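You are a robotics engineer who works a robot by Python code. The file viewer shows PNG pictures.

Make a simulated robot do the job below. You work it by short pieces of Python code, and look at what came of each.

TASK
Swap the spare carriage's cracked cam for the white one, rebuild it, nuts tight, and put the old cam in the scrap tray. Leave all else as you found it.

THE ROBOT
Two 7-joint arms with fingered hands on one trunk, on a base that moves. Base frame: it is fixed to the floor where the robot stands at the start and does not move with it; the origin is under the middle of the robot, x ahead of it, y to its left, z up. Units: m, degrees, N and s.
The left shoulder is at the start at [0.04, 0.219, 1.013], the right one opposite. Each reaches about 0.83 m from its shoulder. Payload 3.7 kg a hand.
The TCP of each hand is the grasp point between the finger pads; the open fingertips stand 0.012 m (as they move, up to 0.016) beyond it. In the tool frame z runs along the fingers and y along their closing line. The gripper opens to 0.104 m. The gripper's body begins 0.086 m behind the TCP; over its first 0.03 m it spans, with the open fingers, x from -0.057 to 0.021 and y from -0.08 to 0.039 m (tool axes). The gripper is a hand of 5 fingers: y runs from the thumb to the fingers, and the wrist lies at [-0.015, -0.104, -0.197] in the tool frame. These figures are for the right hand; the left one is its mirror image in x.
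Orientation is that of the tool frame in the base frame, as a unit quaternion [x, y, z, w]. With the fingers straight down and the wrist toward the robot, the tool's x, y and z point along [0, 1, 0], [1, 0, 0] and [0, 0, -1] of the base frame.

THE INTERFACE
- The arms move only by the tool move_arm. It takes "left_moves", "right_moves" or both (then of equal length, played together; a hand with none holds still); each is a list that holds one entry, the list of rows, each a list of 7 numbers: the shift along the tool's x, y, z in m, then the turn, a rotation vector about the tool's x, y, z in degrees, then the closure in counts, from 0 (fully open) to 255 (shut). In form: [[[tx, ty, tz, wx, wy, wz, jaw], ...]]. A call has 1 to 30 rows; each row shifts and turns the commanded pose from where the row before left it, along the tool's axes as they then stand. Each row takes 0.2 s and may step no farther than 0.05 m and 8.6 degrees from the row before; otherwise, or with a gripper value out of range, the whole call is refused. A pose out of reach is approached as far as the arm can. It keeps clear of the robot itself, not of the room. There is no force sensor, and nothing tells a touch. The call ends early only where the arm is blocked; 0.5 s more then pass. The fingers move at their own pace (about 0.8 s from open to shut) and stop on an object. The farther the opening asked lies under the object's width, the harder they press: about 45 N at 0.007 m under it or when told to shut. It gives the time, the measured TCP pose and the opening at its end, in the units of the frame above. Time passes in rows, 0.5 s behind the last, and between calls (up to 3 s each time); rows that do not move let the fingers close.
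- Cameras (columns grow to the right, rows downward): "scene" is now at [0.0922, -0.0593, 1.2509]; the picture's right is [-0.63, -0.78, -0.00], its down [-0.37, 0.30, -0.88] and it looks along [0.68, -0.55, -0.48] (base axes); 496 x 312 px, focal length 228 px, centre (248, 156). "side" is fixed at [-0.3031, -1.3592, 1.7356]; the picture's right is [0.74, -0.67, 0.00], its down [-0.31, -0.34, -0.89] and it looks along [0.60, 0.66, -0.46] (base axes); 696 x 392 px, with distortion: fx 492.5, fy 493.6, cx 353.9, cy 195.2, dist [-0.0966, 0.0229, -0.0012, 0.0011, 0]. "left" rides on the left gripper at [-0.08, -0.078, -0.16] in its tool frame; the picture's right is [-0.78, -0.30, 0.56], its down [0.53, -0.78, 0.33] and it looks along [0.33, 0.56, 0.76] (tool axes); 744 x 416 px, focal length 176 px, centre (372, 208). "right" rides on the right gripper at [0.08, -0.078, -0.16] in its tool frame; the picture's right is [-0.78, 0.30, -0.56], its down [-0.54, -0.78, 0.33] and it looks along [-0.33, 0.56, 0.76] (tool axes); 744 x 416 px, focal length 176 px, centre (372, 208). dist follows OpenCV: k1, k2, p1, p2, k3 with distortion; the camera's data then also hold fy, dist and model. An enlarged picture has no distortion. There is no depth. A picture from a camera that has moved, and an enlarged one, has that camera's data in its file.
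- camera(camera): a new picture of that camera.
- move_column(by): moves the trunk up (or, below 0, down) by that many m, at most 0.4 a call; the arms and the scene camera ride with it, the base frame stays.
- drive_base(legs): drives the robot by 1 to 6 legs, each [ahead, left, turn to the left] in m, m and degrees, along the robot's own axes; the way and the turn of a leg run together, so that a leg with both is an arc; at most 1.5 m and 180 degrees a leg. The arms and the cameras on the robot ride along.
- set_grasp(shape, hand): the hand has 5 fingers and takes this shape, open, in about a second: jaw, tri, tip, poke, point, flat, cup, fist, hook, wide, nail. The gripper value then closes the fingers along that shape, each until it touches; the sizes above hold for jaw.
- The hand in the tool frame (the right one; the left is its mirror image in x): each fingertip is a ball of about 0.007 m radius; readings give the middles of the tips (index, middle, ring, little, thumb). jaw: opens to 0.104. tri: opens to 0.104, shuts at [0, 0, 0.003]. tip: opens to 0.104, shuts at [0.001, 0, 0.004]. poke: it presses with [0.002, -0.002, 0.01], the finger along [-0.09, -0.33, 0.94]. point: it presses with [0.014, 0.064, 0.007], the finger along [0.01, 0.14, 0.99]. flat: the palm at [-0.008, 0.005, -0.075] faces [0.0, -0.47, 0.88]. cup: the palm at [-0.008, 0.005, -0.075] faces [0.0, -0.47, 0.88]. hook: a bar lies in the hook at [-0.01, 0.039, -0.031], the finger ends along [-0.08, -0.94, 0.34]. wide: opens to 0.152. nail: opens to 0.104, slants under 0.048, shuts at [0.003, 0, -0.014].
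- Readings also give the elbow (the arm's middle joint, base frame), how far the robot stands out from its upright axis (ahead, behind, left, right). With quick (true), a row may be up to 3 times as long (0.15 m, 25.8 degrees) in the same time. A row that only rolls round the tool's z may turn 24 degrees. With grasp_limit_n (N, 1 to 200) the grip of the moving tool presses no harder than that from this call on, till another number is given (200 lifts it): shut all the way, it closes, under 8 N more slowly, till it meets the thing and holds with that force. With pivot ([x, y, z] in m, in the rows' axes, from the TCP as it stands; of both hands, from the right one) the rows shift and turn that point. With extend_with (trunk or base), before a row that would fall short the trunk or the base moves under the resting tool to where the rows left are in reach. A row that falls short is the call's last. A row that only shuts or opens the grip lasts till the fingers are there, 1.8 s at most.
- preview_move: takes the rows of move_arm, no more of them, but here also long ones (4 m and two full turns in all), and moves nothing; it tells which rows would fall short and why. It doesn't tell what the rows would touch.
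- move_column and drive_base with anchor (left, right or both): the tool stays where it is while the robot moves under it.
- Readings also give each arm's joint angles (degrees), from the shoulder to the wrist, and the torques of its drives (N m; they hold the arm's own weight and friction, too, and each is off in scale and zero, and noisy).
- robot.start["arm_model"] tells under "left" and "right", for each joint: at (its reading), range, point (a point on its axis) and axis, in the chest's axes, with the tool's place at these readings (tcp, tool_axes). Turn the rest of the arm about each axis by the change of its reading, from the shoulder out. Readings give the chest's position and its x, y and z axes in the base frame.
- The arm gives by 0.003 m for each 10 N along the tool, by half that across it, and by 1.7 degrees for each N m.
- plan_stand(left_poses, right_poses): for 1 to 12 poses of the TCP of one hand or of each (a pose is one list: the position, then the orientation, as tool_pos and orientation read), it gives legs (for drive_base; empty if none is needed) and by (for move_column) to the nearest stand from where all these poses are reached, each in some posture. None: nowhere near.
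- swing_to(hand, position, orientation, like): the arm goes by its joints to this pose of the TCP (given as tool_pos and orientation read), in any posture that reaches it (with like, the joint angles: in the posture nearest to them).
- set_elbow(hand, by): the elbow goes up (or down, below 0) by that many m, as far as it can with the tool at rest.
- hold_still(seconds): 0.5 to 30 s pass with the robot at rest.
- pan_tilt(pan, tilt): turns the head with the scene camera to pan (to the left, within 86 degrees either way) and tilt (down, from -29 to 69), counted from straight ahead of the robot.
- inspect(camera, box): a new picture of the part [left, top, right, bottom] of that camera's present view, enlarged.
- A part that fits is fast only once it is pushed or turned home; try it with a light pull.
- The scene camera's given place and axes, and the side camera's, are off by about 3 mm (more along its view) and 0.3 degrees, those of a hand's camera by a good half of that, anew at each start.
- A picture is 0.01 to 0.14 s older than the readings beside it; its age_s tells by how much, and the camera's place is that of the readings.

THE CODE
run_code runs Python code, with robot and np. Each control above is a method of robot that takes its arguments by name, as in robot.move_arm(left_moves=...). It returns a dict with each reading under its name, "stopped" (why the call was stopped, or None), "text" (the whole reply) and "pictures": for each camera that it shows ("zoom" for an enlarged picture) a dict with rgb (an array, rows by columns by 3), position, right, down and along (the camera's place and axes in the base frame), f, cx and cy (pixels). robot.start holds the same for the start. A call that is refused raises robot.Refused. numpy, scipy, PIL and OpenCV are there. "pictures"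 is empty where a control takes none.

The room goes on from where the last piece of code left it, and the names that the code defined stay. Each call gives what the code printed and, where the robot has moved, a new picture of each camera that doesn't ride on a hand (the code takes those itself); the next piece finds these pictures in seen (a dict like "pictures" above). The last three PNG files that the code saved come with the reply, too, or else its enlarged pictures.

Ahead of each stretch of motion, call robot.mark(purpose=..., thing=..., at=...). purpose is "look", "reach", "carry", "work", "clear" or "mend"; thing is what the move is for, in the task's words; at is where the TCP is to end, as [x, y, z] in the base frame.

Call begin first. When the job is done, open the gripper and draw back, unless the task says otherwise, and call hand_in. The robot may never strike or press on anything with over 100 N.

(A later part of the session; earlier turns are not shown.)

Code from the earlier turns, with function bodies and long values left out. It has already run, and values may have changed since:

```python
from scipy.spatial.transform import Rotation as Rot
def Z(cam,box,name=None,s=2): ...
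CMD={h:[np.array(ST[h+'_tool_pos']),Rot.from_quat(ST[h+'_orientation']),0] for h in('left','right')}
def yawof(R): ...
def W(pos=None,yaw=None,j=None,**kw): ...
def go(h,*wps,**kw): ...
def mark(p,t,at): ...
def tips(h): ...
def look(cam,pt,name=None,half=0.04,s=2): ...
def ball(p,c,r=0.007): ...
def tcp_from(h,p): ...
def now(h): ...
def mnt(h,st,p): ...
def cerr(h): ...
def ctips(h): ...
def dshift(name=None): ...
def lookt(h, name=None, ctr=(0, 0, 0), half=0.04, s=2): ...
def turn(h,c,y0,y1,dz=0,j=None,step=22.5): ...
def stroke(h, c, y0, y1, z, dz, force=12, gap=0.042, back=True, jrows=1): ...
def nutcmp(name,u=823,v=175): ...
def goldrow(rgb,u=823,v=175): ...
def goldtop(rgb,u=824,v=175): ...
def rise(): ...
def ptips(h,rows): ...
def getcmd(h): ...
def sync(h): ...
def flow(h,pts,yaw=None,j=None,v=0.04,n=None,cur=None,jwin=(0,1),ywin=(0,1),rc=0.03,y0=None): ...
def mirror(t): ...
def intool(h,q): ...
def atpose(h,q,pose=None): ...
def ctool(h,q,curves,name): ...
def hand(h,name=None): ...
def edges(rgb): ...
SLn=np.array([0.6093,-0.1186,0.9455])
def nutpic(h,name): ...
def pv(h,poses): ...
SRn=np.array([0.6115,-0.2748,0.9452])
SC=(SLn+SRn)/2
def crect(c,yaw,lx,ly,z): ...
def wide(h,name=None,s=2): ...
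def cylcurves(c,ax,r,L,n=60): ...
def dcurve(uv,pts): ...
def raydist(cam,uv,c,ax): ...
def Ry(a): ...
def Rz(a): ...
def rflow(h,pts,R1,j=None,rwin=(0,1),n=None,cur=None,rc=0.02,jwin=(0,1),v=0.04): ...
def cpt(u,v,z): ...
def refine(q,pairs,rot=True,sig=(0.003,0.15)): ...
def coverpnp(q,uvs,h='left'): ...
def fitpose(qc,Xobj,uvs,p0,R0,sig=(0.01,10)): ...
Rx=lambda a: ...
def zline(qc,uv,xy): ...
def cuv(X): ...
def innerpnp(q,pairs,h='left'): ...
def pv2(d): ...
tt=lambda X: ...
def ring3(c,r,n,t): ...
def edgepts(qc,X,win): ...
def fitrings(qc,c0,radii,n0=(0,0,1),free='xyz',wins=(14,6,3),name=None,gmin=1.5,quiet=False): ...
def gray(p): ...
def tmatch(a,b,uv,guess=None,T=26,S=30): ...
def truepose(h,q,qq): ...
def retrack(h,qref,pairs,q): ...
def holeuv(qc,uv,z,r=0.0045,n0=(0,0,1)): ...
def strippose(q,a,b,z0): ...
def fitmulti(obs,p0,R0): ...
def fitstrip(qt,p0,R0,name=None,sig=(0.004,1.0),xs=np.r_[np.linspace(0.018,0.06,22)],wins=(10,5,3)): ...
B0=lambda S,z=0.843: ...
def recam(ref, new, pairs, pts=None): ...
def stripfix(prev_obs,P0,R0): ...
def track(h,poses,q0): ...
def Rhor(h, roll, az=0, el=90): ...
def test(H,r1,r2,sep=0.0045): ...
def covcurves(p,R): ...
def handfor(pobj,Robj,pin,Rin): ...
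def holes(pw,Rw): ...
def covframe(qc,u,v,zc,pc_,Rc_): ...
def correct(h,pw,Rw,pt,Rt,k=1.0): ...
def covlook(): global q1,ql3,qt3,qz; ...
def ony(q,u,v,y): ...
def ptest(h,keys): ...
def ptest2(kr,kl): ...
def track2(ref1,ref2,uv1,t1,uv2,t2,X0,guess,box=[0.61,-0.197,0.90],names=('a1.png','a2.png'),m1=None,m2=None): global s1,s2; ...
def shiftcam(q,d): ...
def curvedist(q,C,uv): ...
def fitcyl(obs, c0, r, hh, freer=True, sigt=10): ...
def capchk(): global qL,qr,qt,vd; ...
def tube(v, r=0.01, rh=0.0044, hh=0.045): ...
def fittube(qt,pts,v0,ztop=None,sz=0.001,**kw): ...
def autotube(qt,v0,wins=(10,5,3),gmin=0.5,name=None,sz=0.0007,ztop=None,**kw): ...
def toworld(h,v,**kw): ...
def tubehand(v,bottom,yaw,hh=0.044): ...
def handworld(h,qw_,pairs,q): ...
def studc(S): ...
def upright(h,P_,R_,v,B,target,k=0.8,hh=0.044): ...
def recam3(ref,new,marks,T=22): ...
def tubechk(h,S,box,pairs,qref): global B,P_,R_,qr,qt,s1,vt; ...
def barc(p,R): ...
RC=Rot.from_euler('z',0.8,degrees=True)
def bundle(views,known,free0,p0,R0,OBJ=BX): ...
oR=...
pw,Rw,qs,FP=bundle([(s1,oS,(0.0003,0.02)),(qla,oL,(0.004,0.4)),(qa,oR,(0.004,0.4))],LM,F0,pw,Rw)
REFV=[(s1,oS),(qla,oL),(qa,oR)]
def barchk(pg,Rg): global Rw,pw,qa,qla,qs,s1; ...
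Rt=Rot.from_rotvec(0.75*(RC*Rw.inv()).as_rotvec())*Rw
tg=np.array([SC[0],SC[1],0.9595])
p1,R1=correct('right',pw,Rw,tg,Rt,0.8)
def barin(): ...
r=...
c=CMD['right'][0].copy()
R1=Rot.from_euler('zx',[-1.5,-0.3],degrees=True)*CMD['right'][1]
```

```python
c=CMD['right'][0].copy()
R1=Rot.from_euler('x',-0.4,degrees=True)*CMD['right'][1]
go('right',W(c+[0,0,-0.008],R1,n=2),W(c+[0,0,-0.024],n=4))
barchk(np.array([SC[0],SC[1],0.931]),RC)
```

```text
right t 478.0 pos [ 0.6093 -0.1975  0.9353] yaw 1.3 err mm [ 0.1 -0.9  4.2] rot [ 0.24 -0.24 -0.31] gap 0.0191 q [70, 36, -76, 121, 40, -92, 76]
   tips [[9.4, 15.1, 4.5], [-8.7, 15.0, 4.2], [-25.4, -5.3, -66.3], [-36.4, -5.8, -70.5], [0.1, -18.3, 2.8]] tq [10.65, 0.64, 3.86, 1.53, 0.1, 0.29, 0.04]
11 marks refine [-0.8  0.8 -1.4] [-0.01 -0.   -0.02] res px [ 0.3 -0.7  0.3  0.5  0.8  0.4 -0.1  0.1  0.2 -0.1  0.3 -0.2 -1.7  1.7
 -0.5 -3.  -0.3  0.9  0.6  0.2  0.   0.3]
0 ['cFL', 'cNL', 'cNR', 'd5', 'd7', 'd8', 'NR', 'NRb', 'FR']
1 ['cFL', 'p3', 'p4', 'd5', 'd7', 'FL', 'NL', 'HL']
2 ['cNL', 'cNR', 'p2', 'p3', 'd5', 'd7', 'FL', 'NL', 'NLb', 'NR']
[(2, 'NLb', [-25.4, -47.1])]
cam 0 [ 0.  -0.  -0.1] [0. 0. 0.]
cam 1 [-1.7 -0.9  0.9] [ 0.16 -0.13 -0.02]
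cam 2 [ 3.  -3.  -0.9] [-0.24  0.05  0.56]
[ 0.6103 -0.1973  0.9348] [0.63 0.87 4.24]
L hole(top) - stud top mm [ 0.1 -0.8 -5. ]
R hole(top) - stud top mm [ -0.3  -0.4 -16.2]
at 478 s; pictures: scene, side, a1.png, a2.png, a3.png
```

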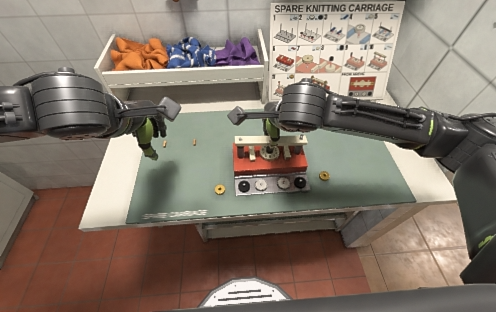

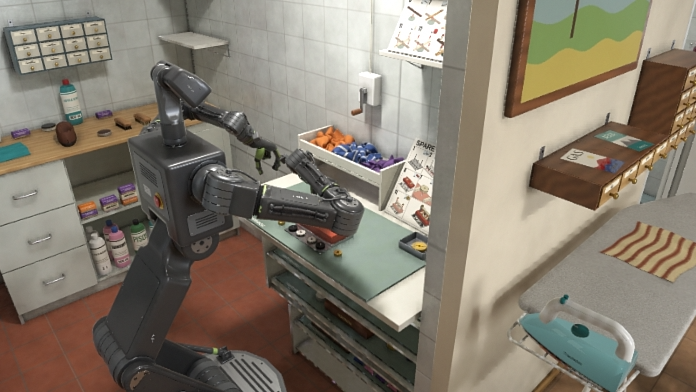

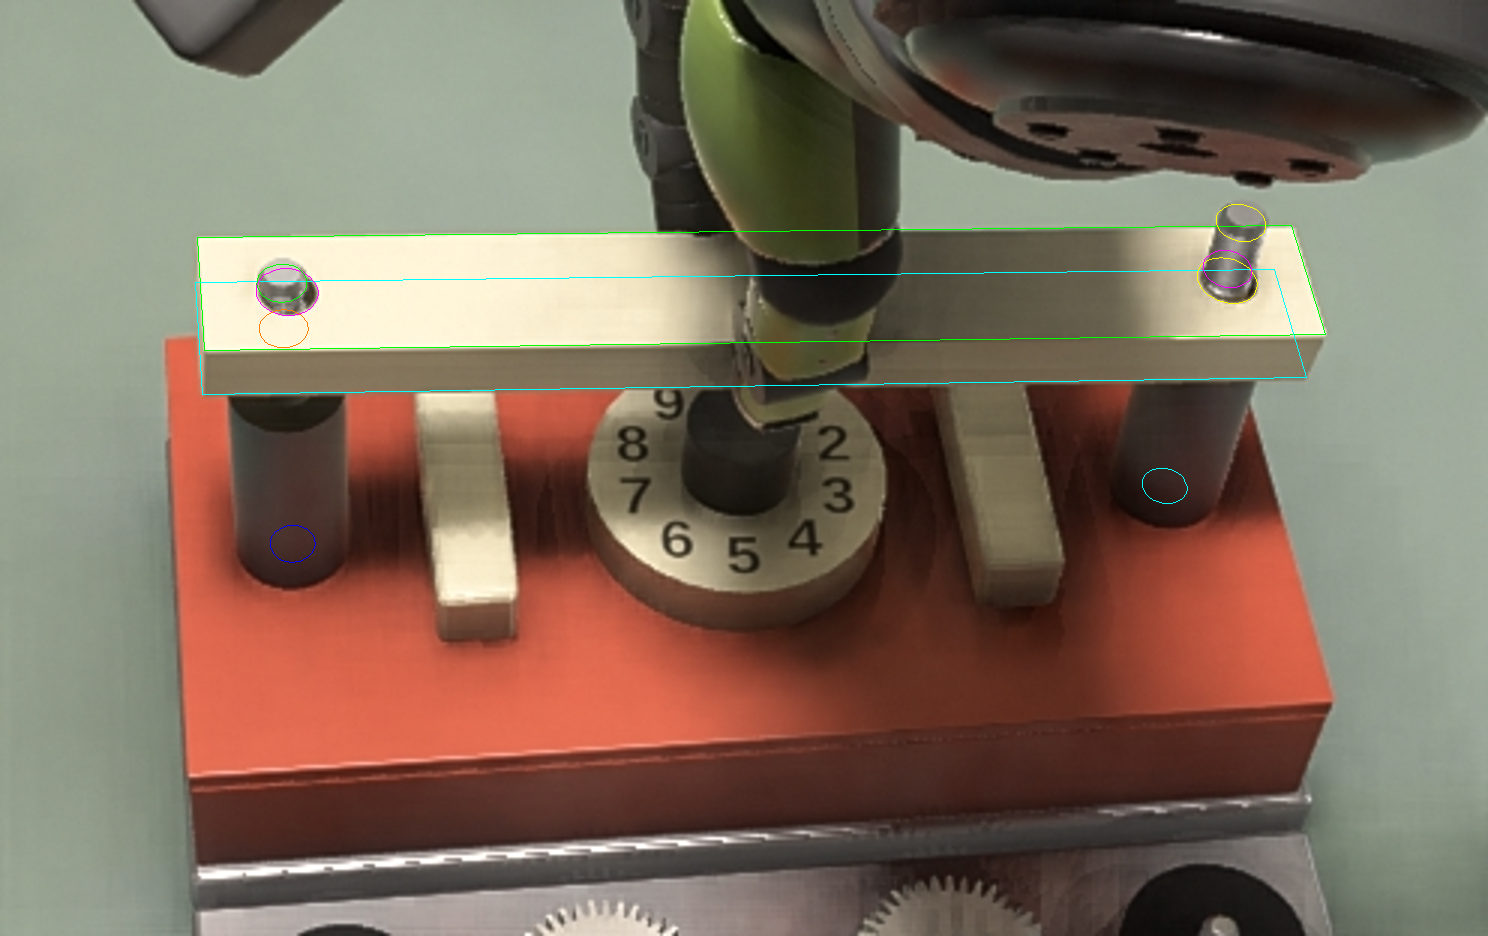

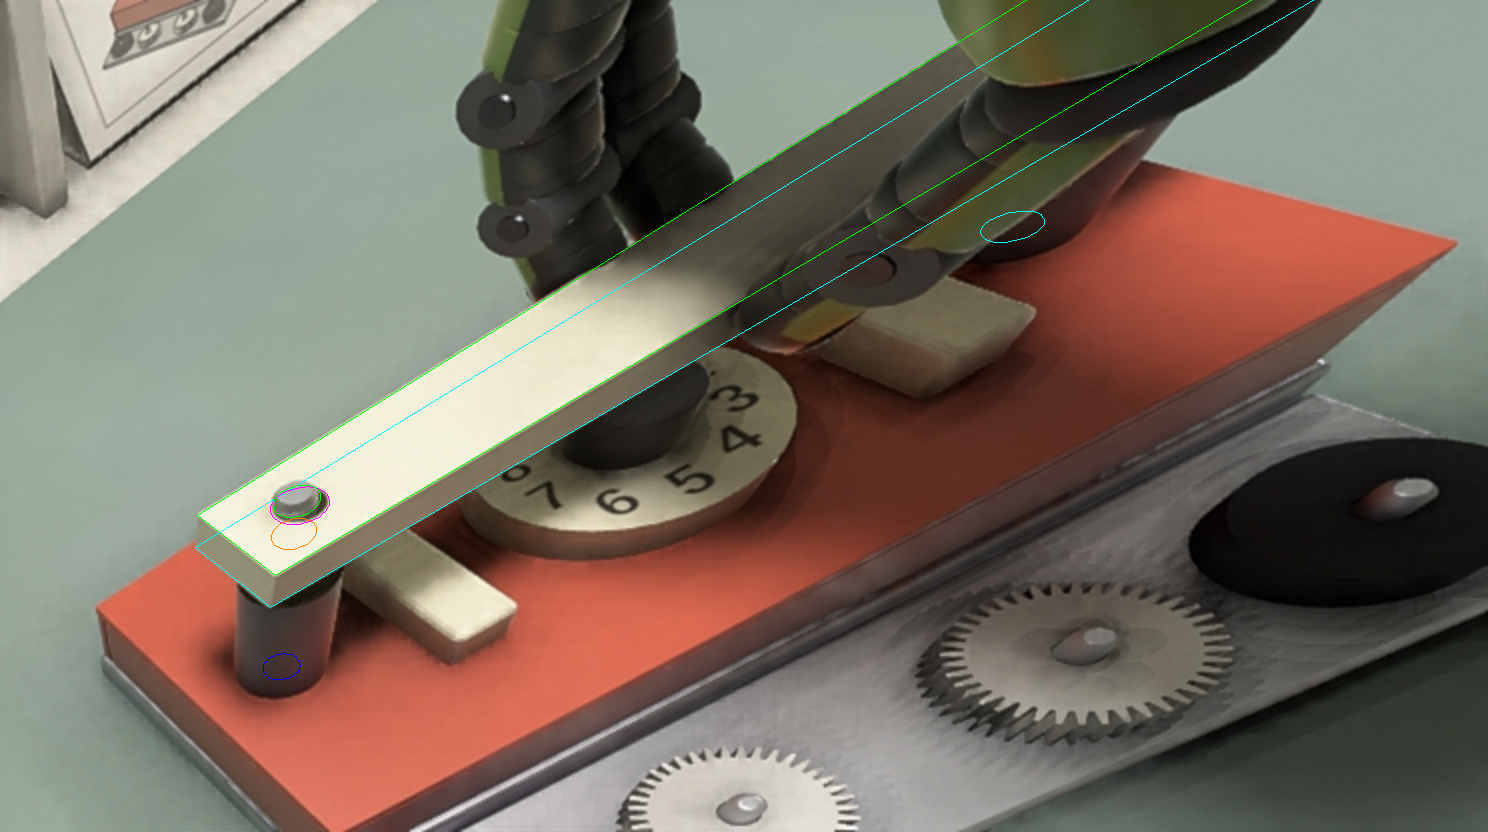

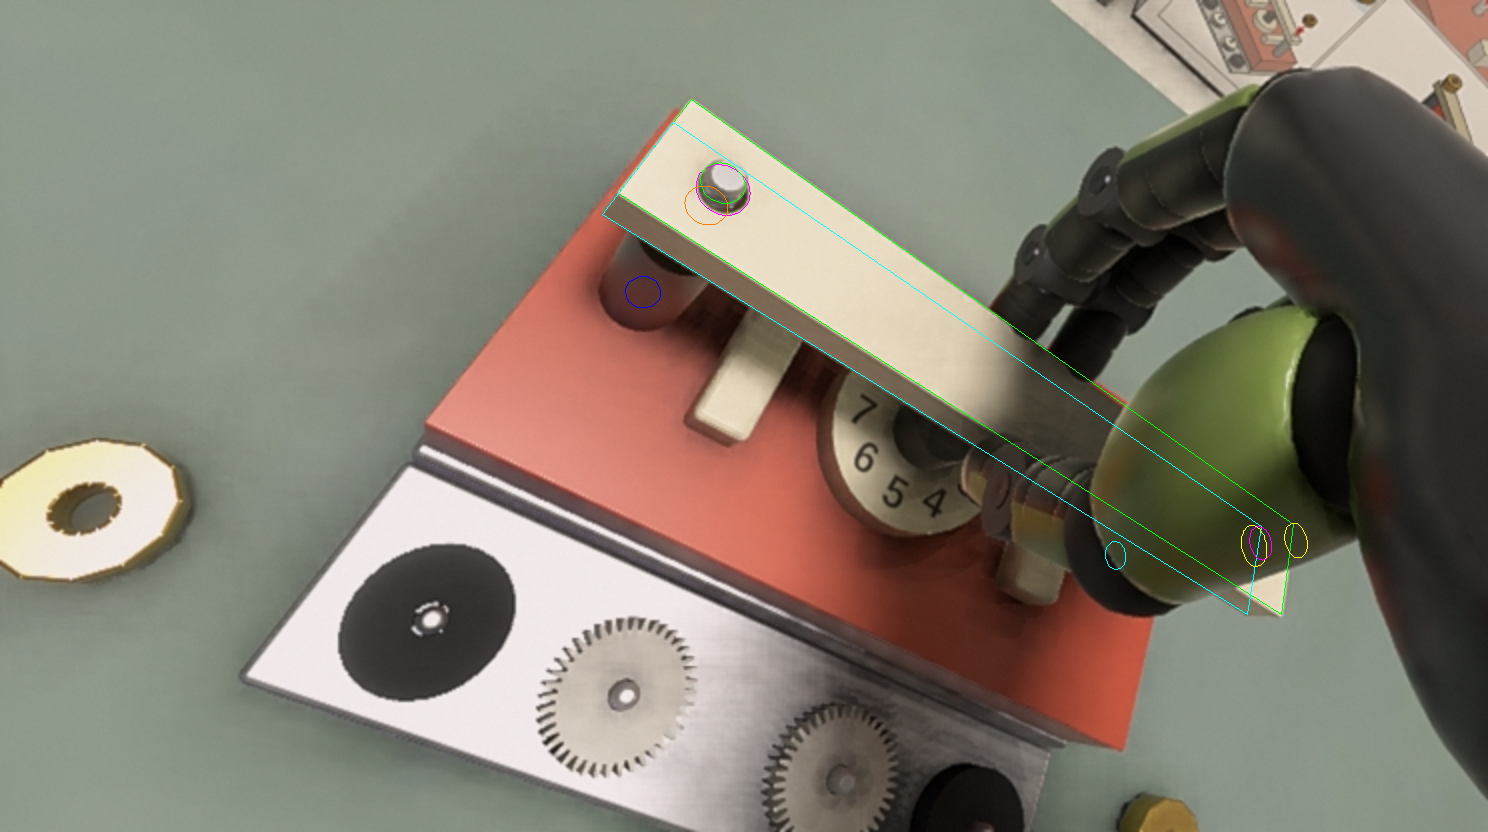

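```python
mark('mend','handle bar',[0.609,-0.1965,0.929])
c=CMD['right'][0].copy()
R1=Rot.from_euler('x',-4.2,degrees=True)*CMD['right'][1]
go('right',W(c+[0,0.0005,0.0075],R1,n=3))
barchk(np.array([SC[0],SC[1],0.938]),RC)
```

```text
right t 478.9 pos [ 0.6099 -0.1973  0.938 ] yaw 1.1 err mm [ 0.7 -1.2 -0.6] rot [ 0.14  0.09 -0.49] gap 0.0189 q [72, 33, -77, 120, 40, -97, 76]
   tips [[9.4, 15.1, 4.5], [-8.8, 15.8, 3.9], [-25.4, -5.3, -66.3], [-36.4, -5.8, -70.5], [0.1, -18.3, 2.8]] tq [13.65, -0.62, 5.81, 1.7, -0.6, 0.32, 0.01]
11 marks refine [-0.5  0.7 -1.8] [-0.01 -0.   -0.01] res px [ 0.  -1.   0.5  0.3  0.5  0.2 -0.3  0.2 -0.  -0.5  0.1 -0.1 -1.4 -0.3
  0.1  0.3 -0.   0.5  0.4  0.2  0.2  0.3]
0 ['cFL', 'cNL', 'cNR', 'd5', 'd7', 'd8', 'FL', 'NL', 'NLb', 'NR', 'NRb', 'FR', 'HL']
1 ['cFL', 'p3', 'p4', 'd5', 'd7', 'FL', 'NL', 'NLb', 'HL']
2 ['cNL', 'cNR', 'p2', 'd5', 'd7', 'FL', 'NL', 'NR']
[(0, 'NLb', [-3.6, 0.4]), (1, 'NLb', [-9.1, -15.6]), (1, 'HL', [1.0, 2.8])]
cam 0 [-0.   0.  -0.1] [-0. -0.  0.]
cam 1 [-1.7 -1.2  1.5] [ 0.21 -0.06  0.06]
cam 2 [ 1.1 -1.2  2. ] [-0.21 -0.07  0.9 ]
[ 0.6102 -0.1968  0.9372] [0.63 1.17 2.51]
L hole(top) - stud top mm [ 0.  -0.2 -4.8]
R hole(top) - stud top mm [ -0.5   0.  -11.4]
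at 479 s; pictures: scene, side, a1.png, a2.png, a3.png
```

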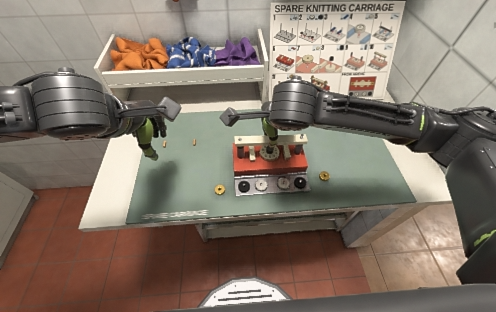

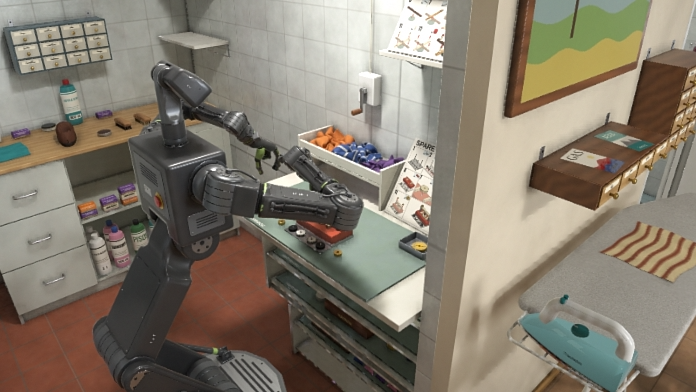

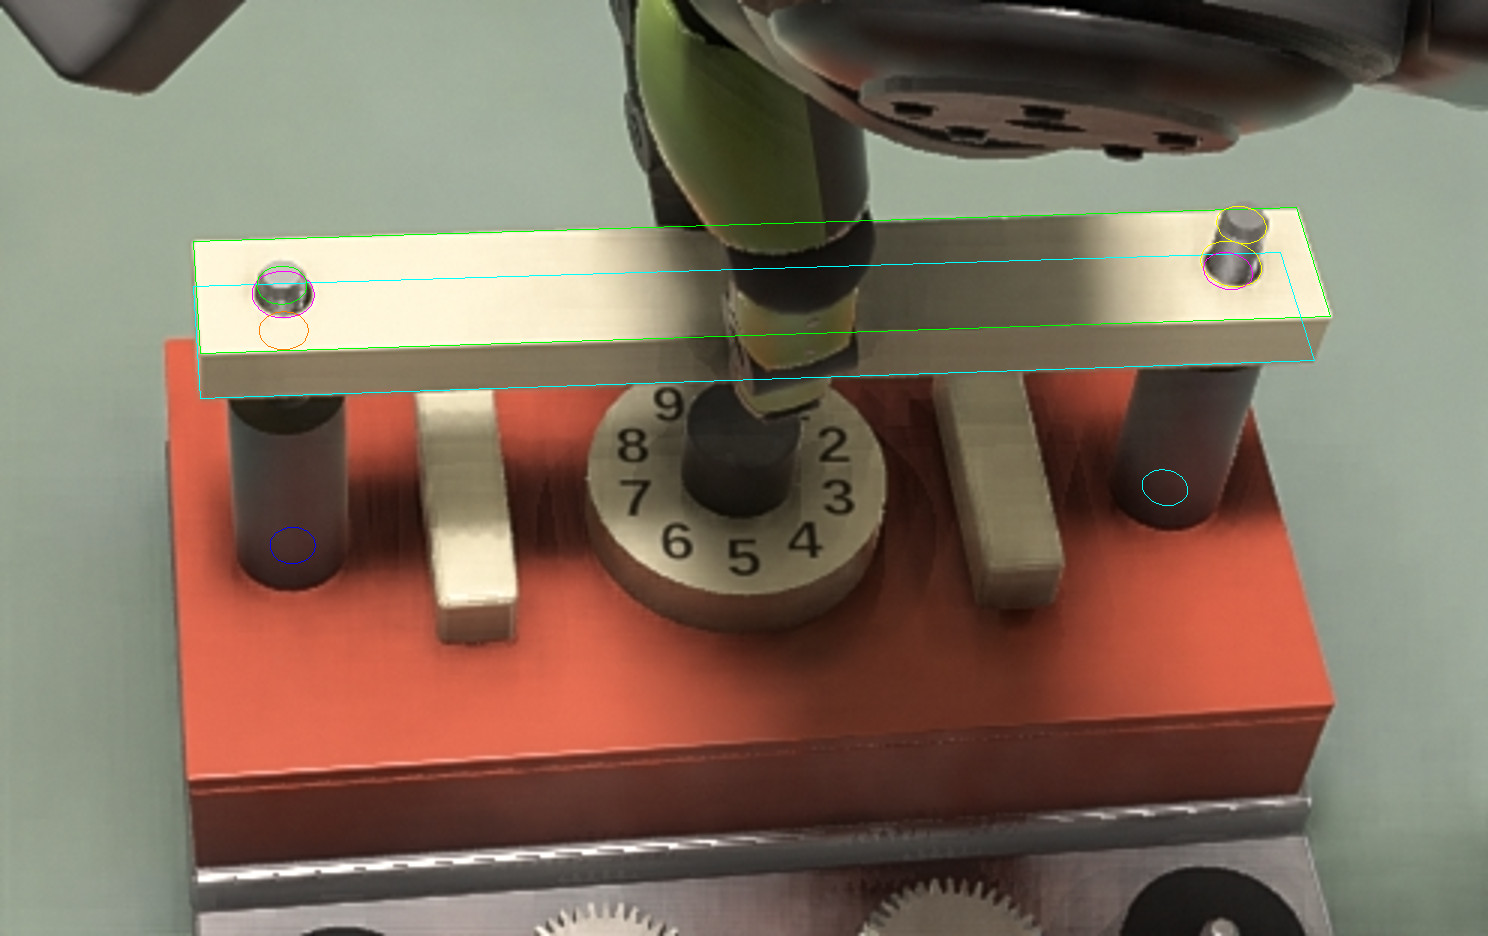

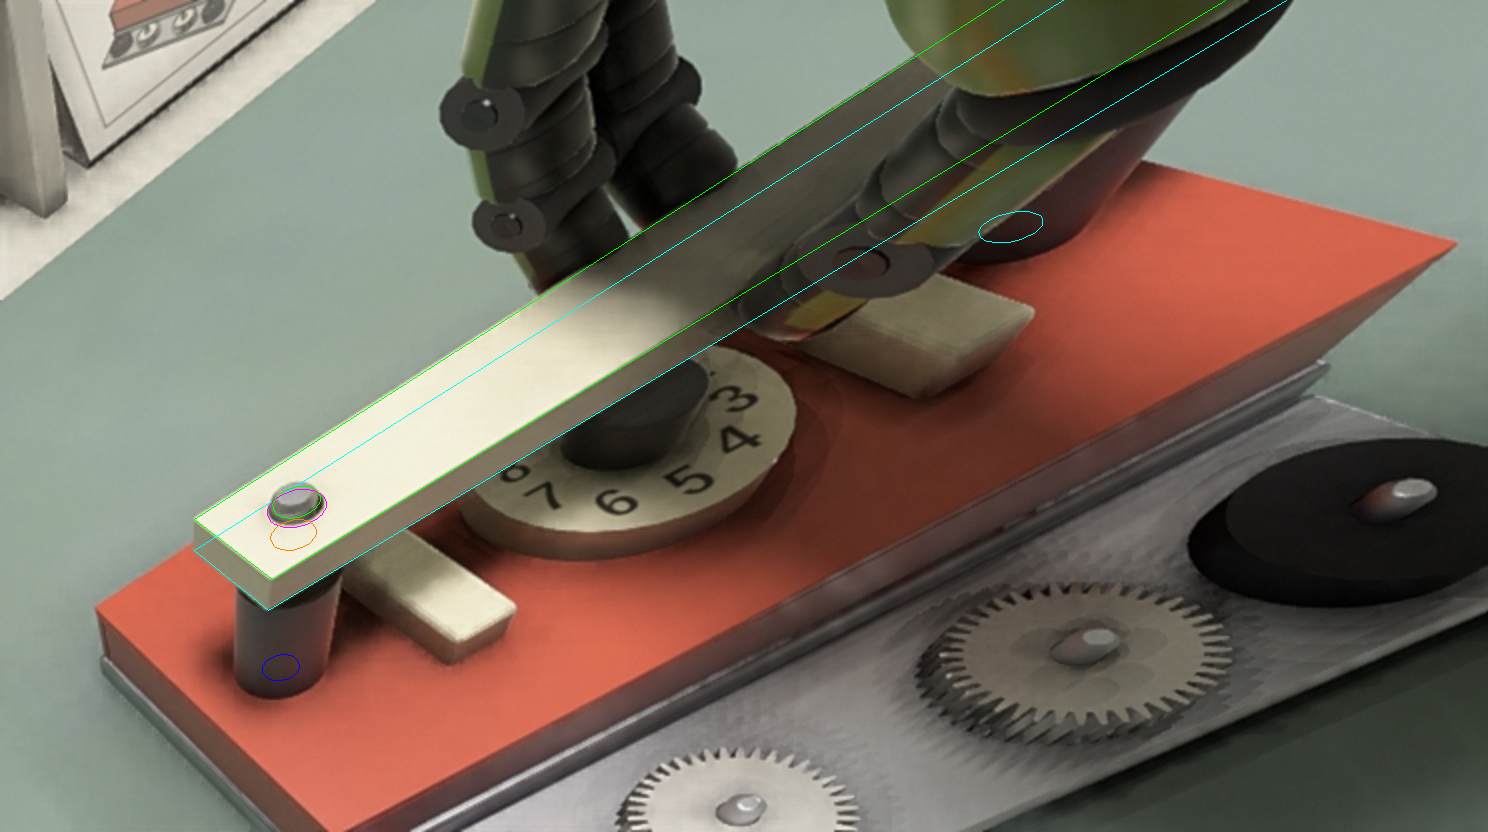

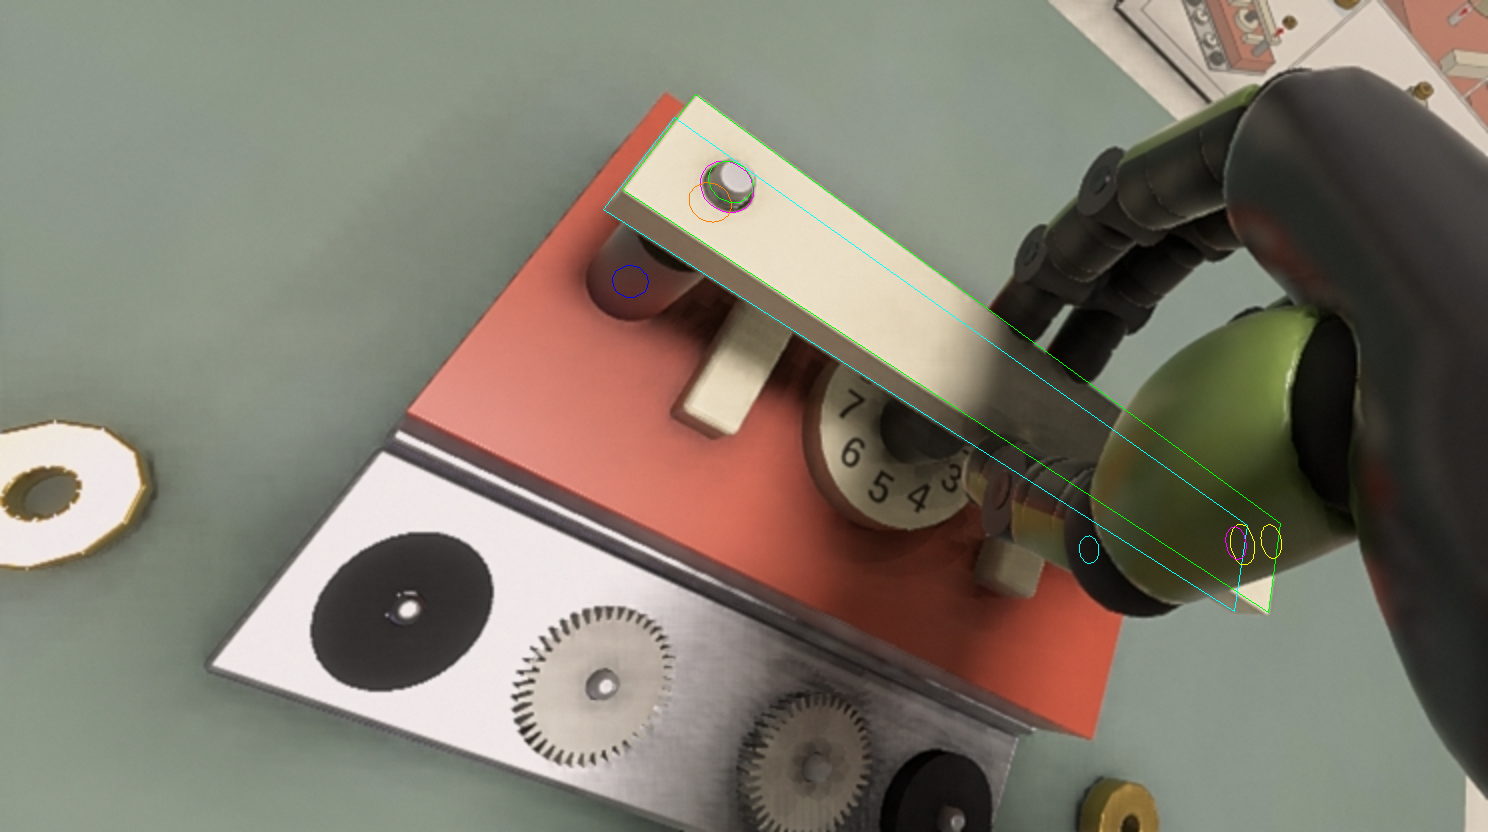

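```python
q1=look('right',SLn+[0,0,-0.008],'a1.png',half=0.016)
q2=look('left',SLn+[0,0,-0.012],'a2.png',half=0.02)
q3=look('scene',SRn+[0,0,-0.012],'a3.png',half=0.03)
```

```text
at 479 s; pictures: a1.png, a2.png, a3.png
```

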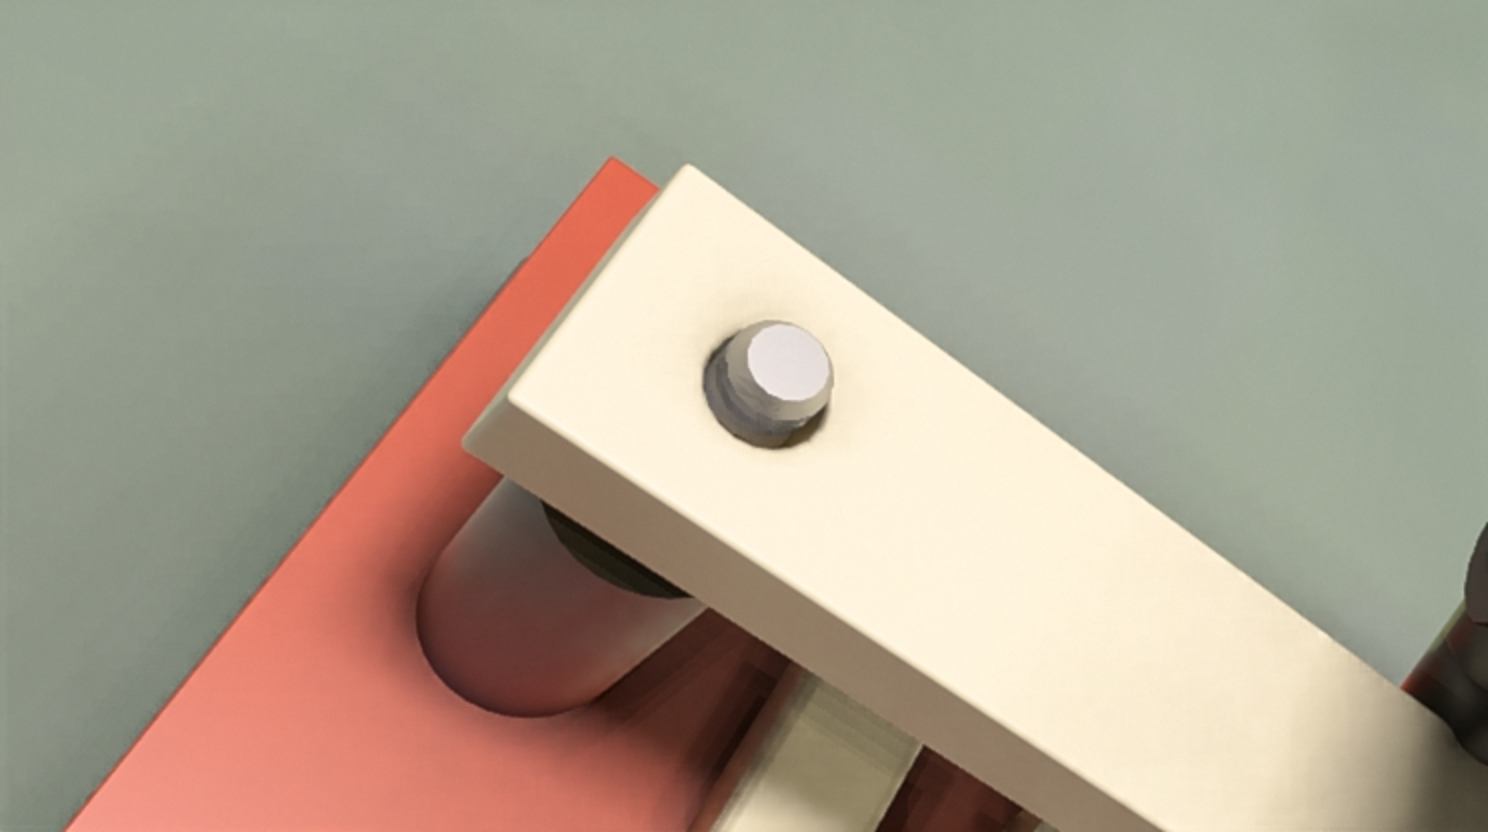

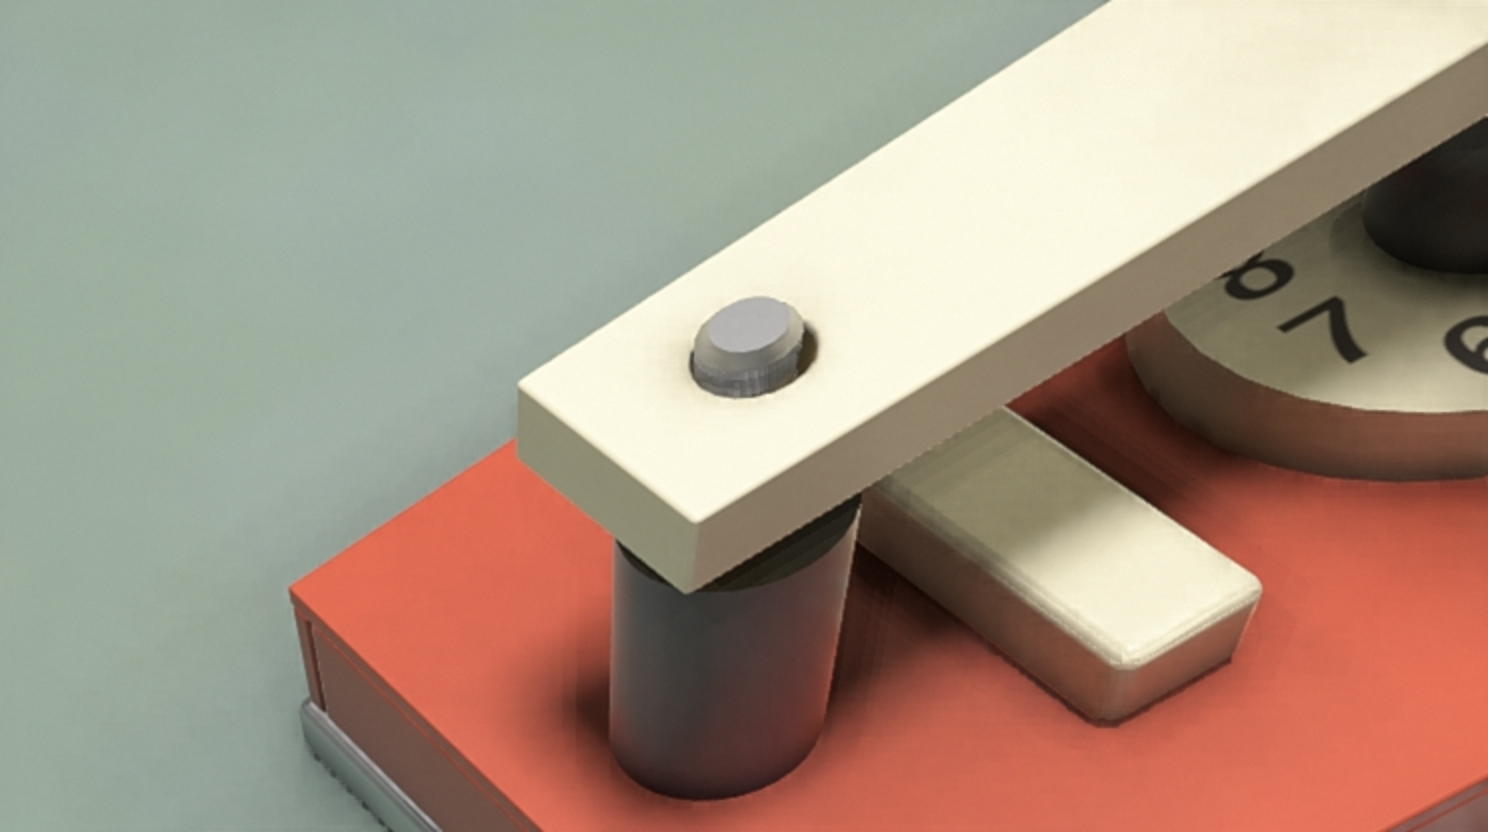

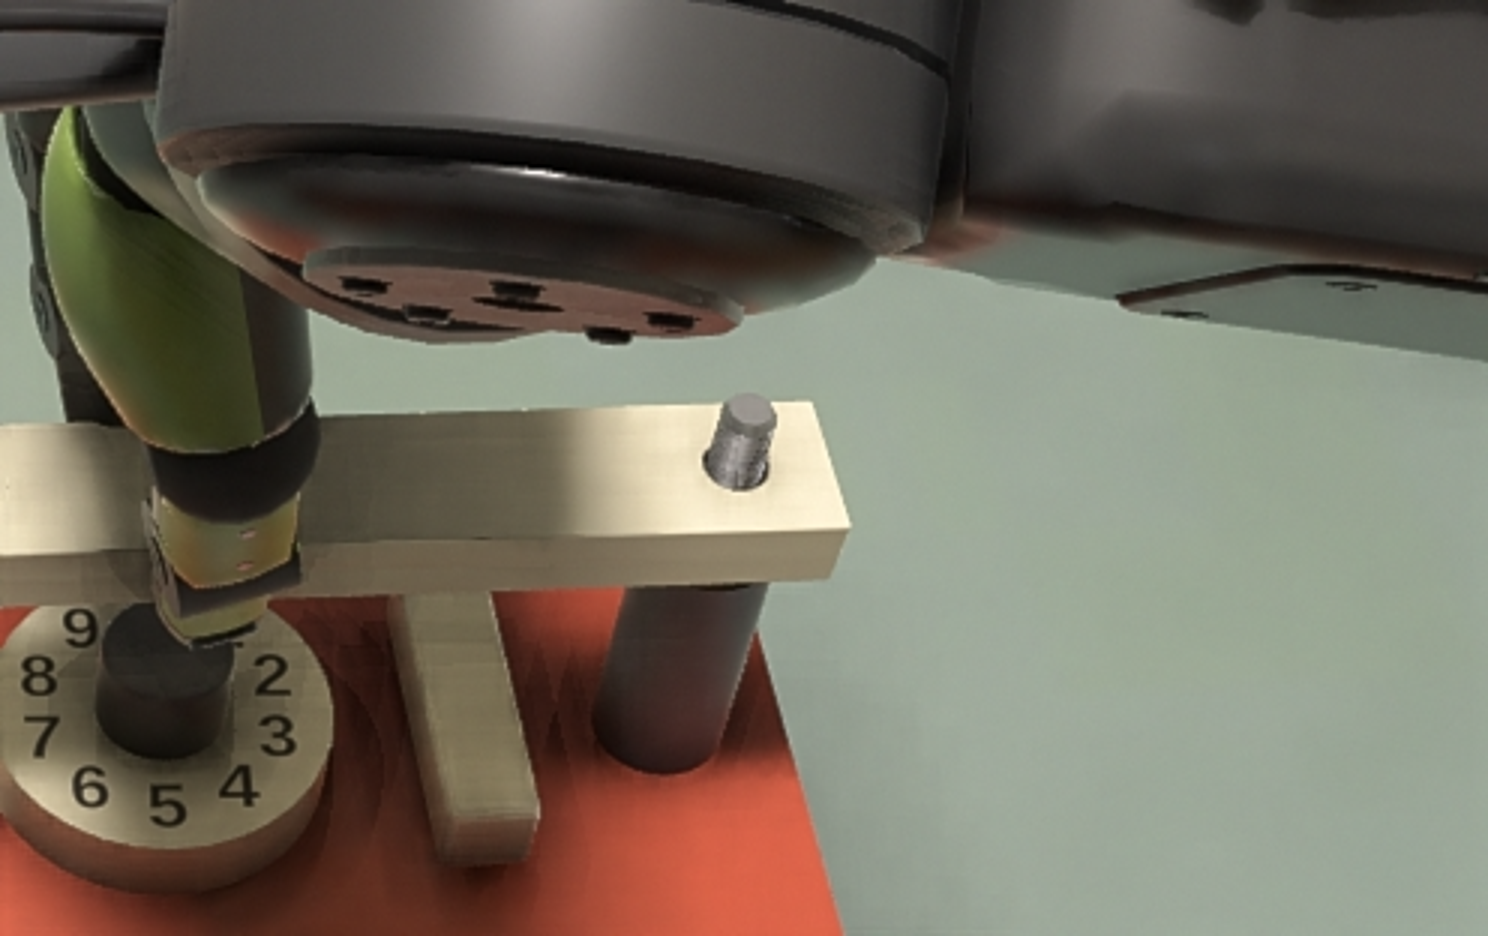

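```python
c=CMD['right'][0].copy()
R1=Rot.from_euler('xy',[-2.5,-0.8],degrees=True)*CMD['right'][1]
go('right',W(c+[-0.0005,0.0008,0.0022],R1,n=2),W(c+[0.0005,0.0014,0.002],n=1),W(c+[0,0.001,0.001],n=1))
barchk(np.array([SC[0],SC[1],0.939]),RC)
```

```text
right t 480.0 pos [ 0.6097 -0.1954  0.9413] yaw 1.4 err mm [ 0.5 -0.3  1.7] rot [ 0.13 -0.03 -0.2 ] gap 0.0188 q [72, 32, -78, 120, 39, -99, 75]
   tips [[9.4, 15.1, 4.5], [-8.8, 15.8, 3.9], [-25.4, -5.3, -66.3], [-36.4, -5.8, -70.5], [0.1, -18.3, 2.8]] tq [12.6, -0.14, 5.29, 1.63, -0.55, 0.47, 0.0]
10 marks refine [-0.6  0.7 -1.2] [-0.  0. -0.] res px [ 0.2  0.3  1.2 -0.4  0.   0.1 -0.3 -0.5 -0.2 -0.5 -2.5  0.7  0.2  0.5
  0.1 -0.2  0.7 -0.1  0.5 -0. ]
0 ['cFL', 'cNL', 'cNR', 'd5', 'd7', 'd8', 'FL', 'NL', 'NLb', 'NR', 'NRb', 'FR', 'HL', 'HR']
1 ['cFL', 'p3', 'p4', 'd5', 'd7', 'FL', 'NL', 'HL']
2 ['cNL', 'cNR', 'p2', 'd5', 'd7', 'FL', 'NL', 'NR']
[(0, 'NLb', [-2.5, 0.7])]
cam 0 [ 0.  -0.  -0.1] [0. 0. 0.]
cam 1 [-1.5 -0.3  1.1] [ 0.33 -0.1  -0.04]
cam 2 [ 2.  -2.1  0.8] [-0.34  0.03  0.5 ]
[ 0.6103 -0.1963  0.9402] [0.6  0.19 0.06]
L hole(top) - stud top mm [ 0.2  0.4 -5.2]
R hole(top) - stud top mm [-0.4  0.4 -5.1]
at 480 s; pictures: scene, side, a1.png, a2.png, a3.png
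```

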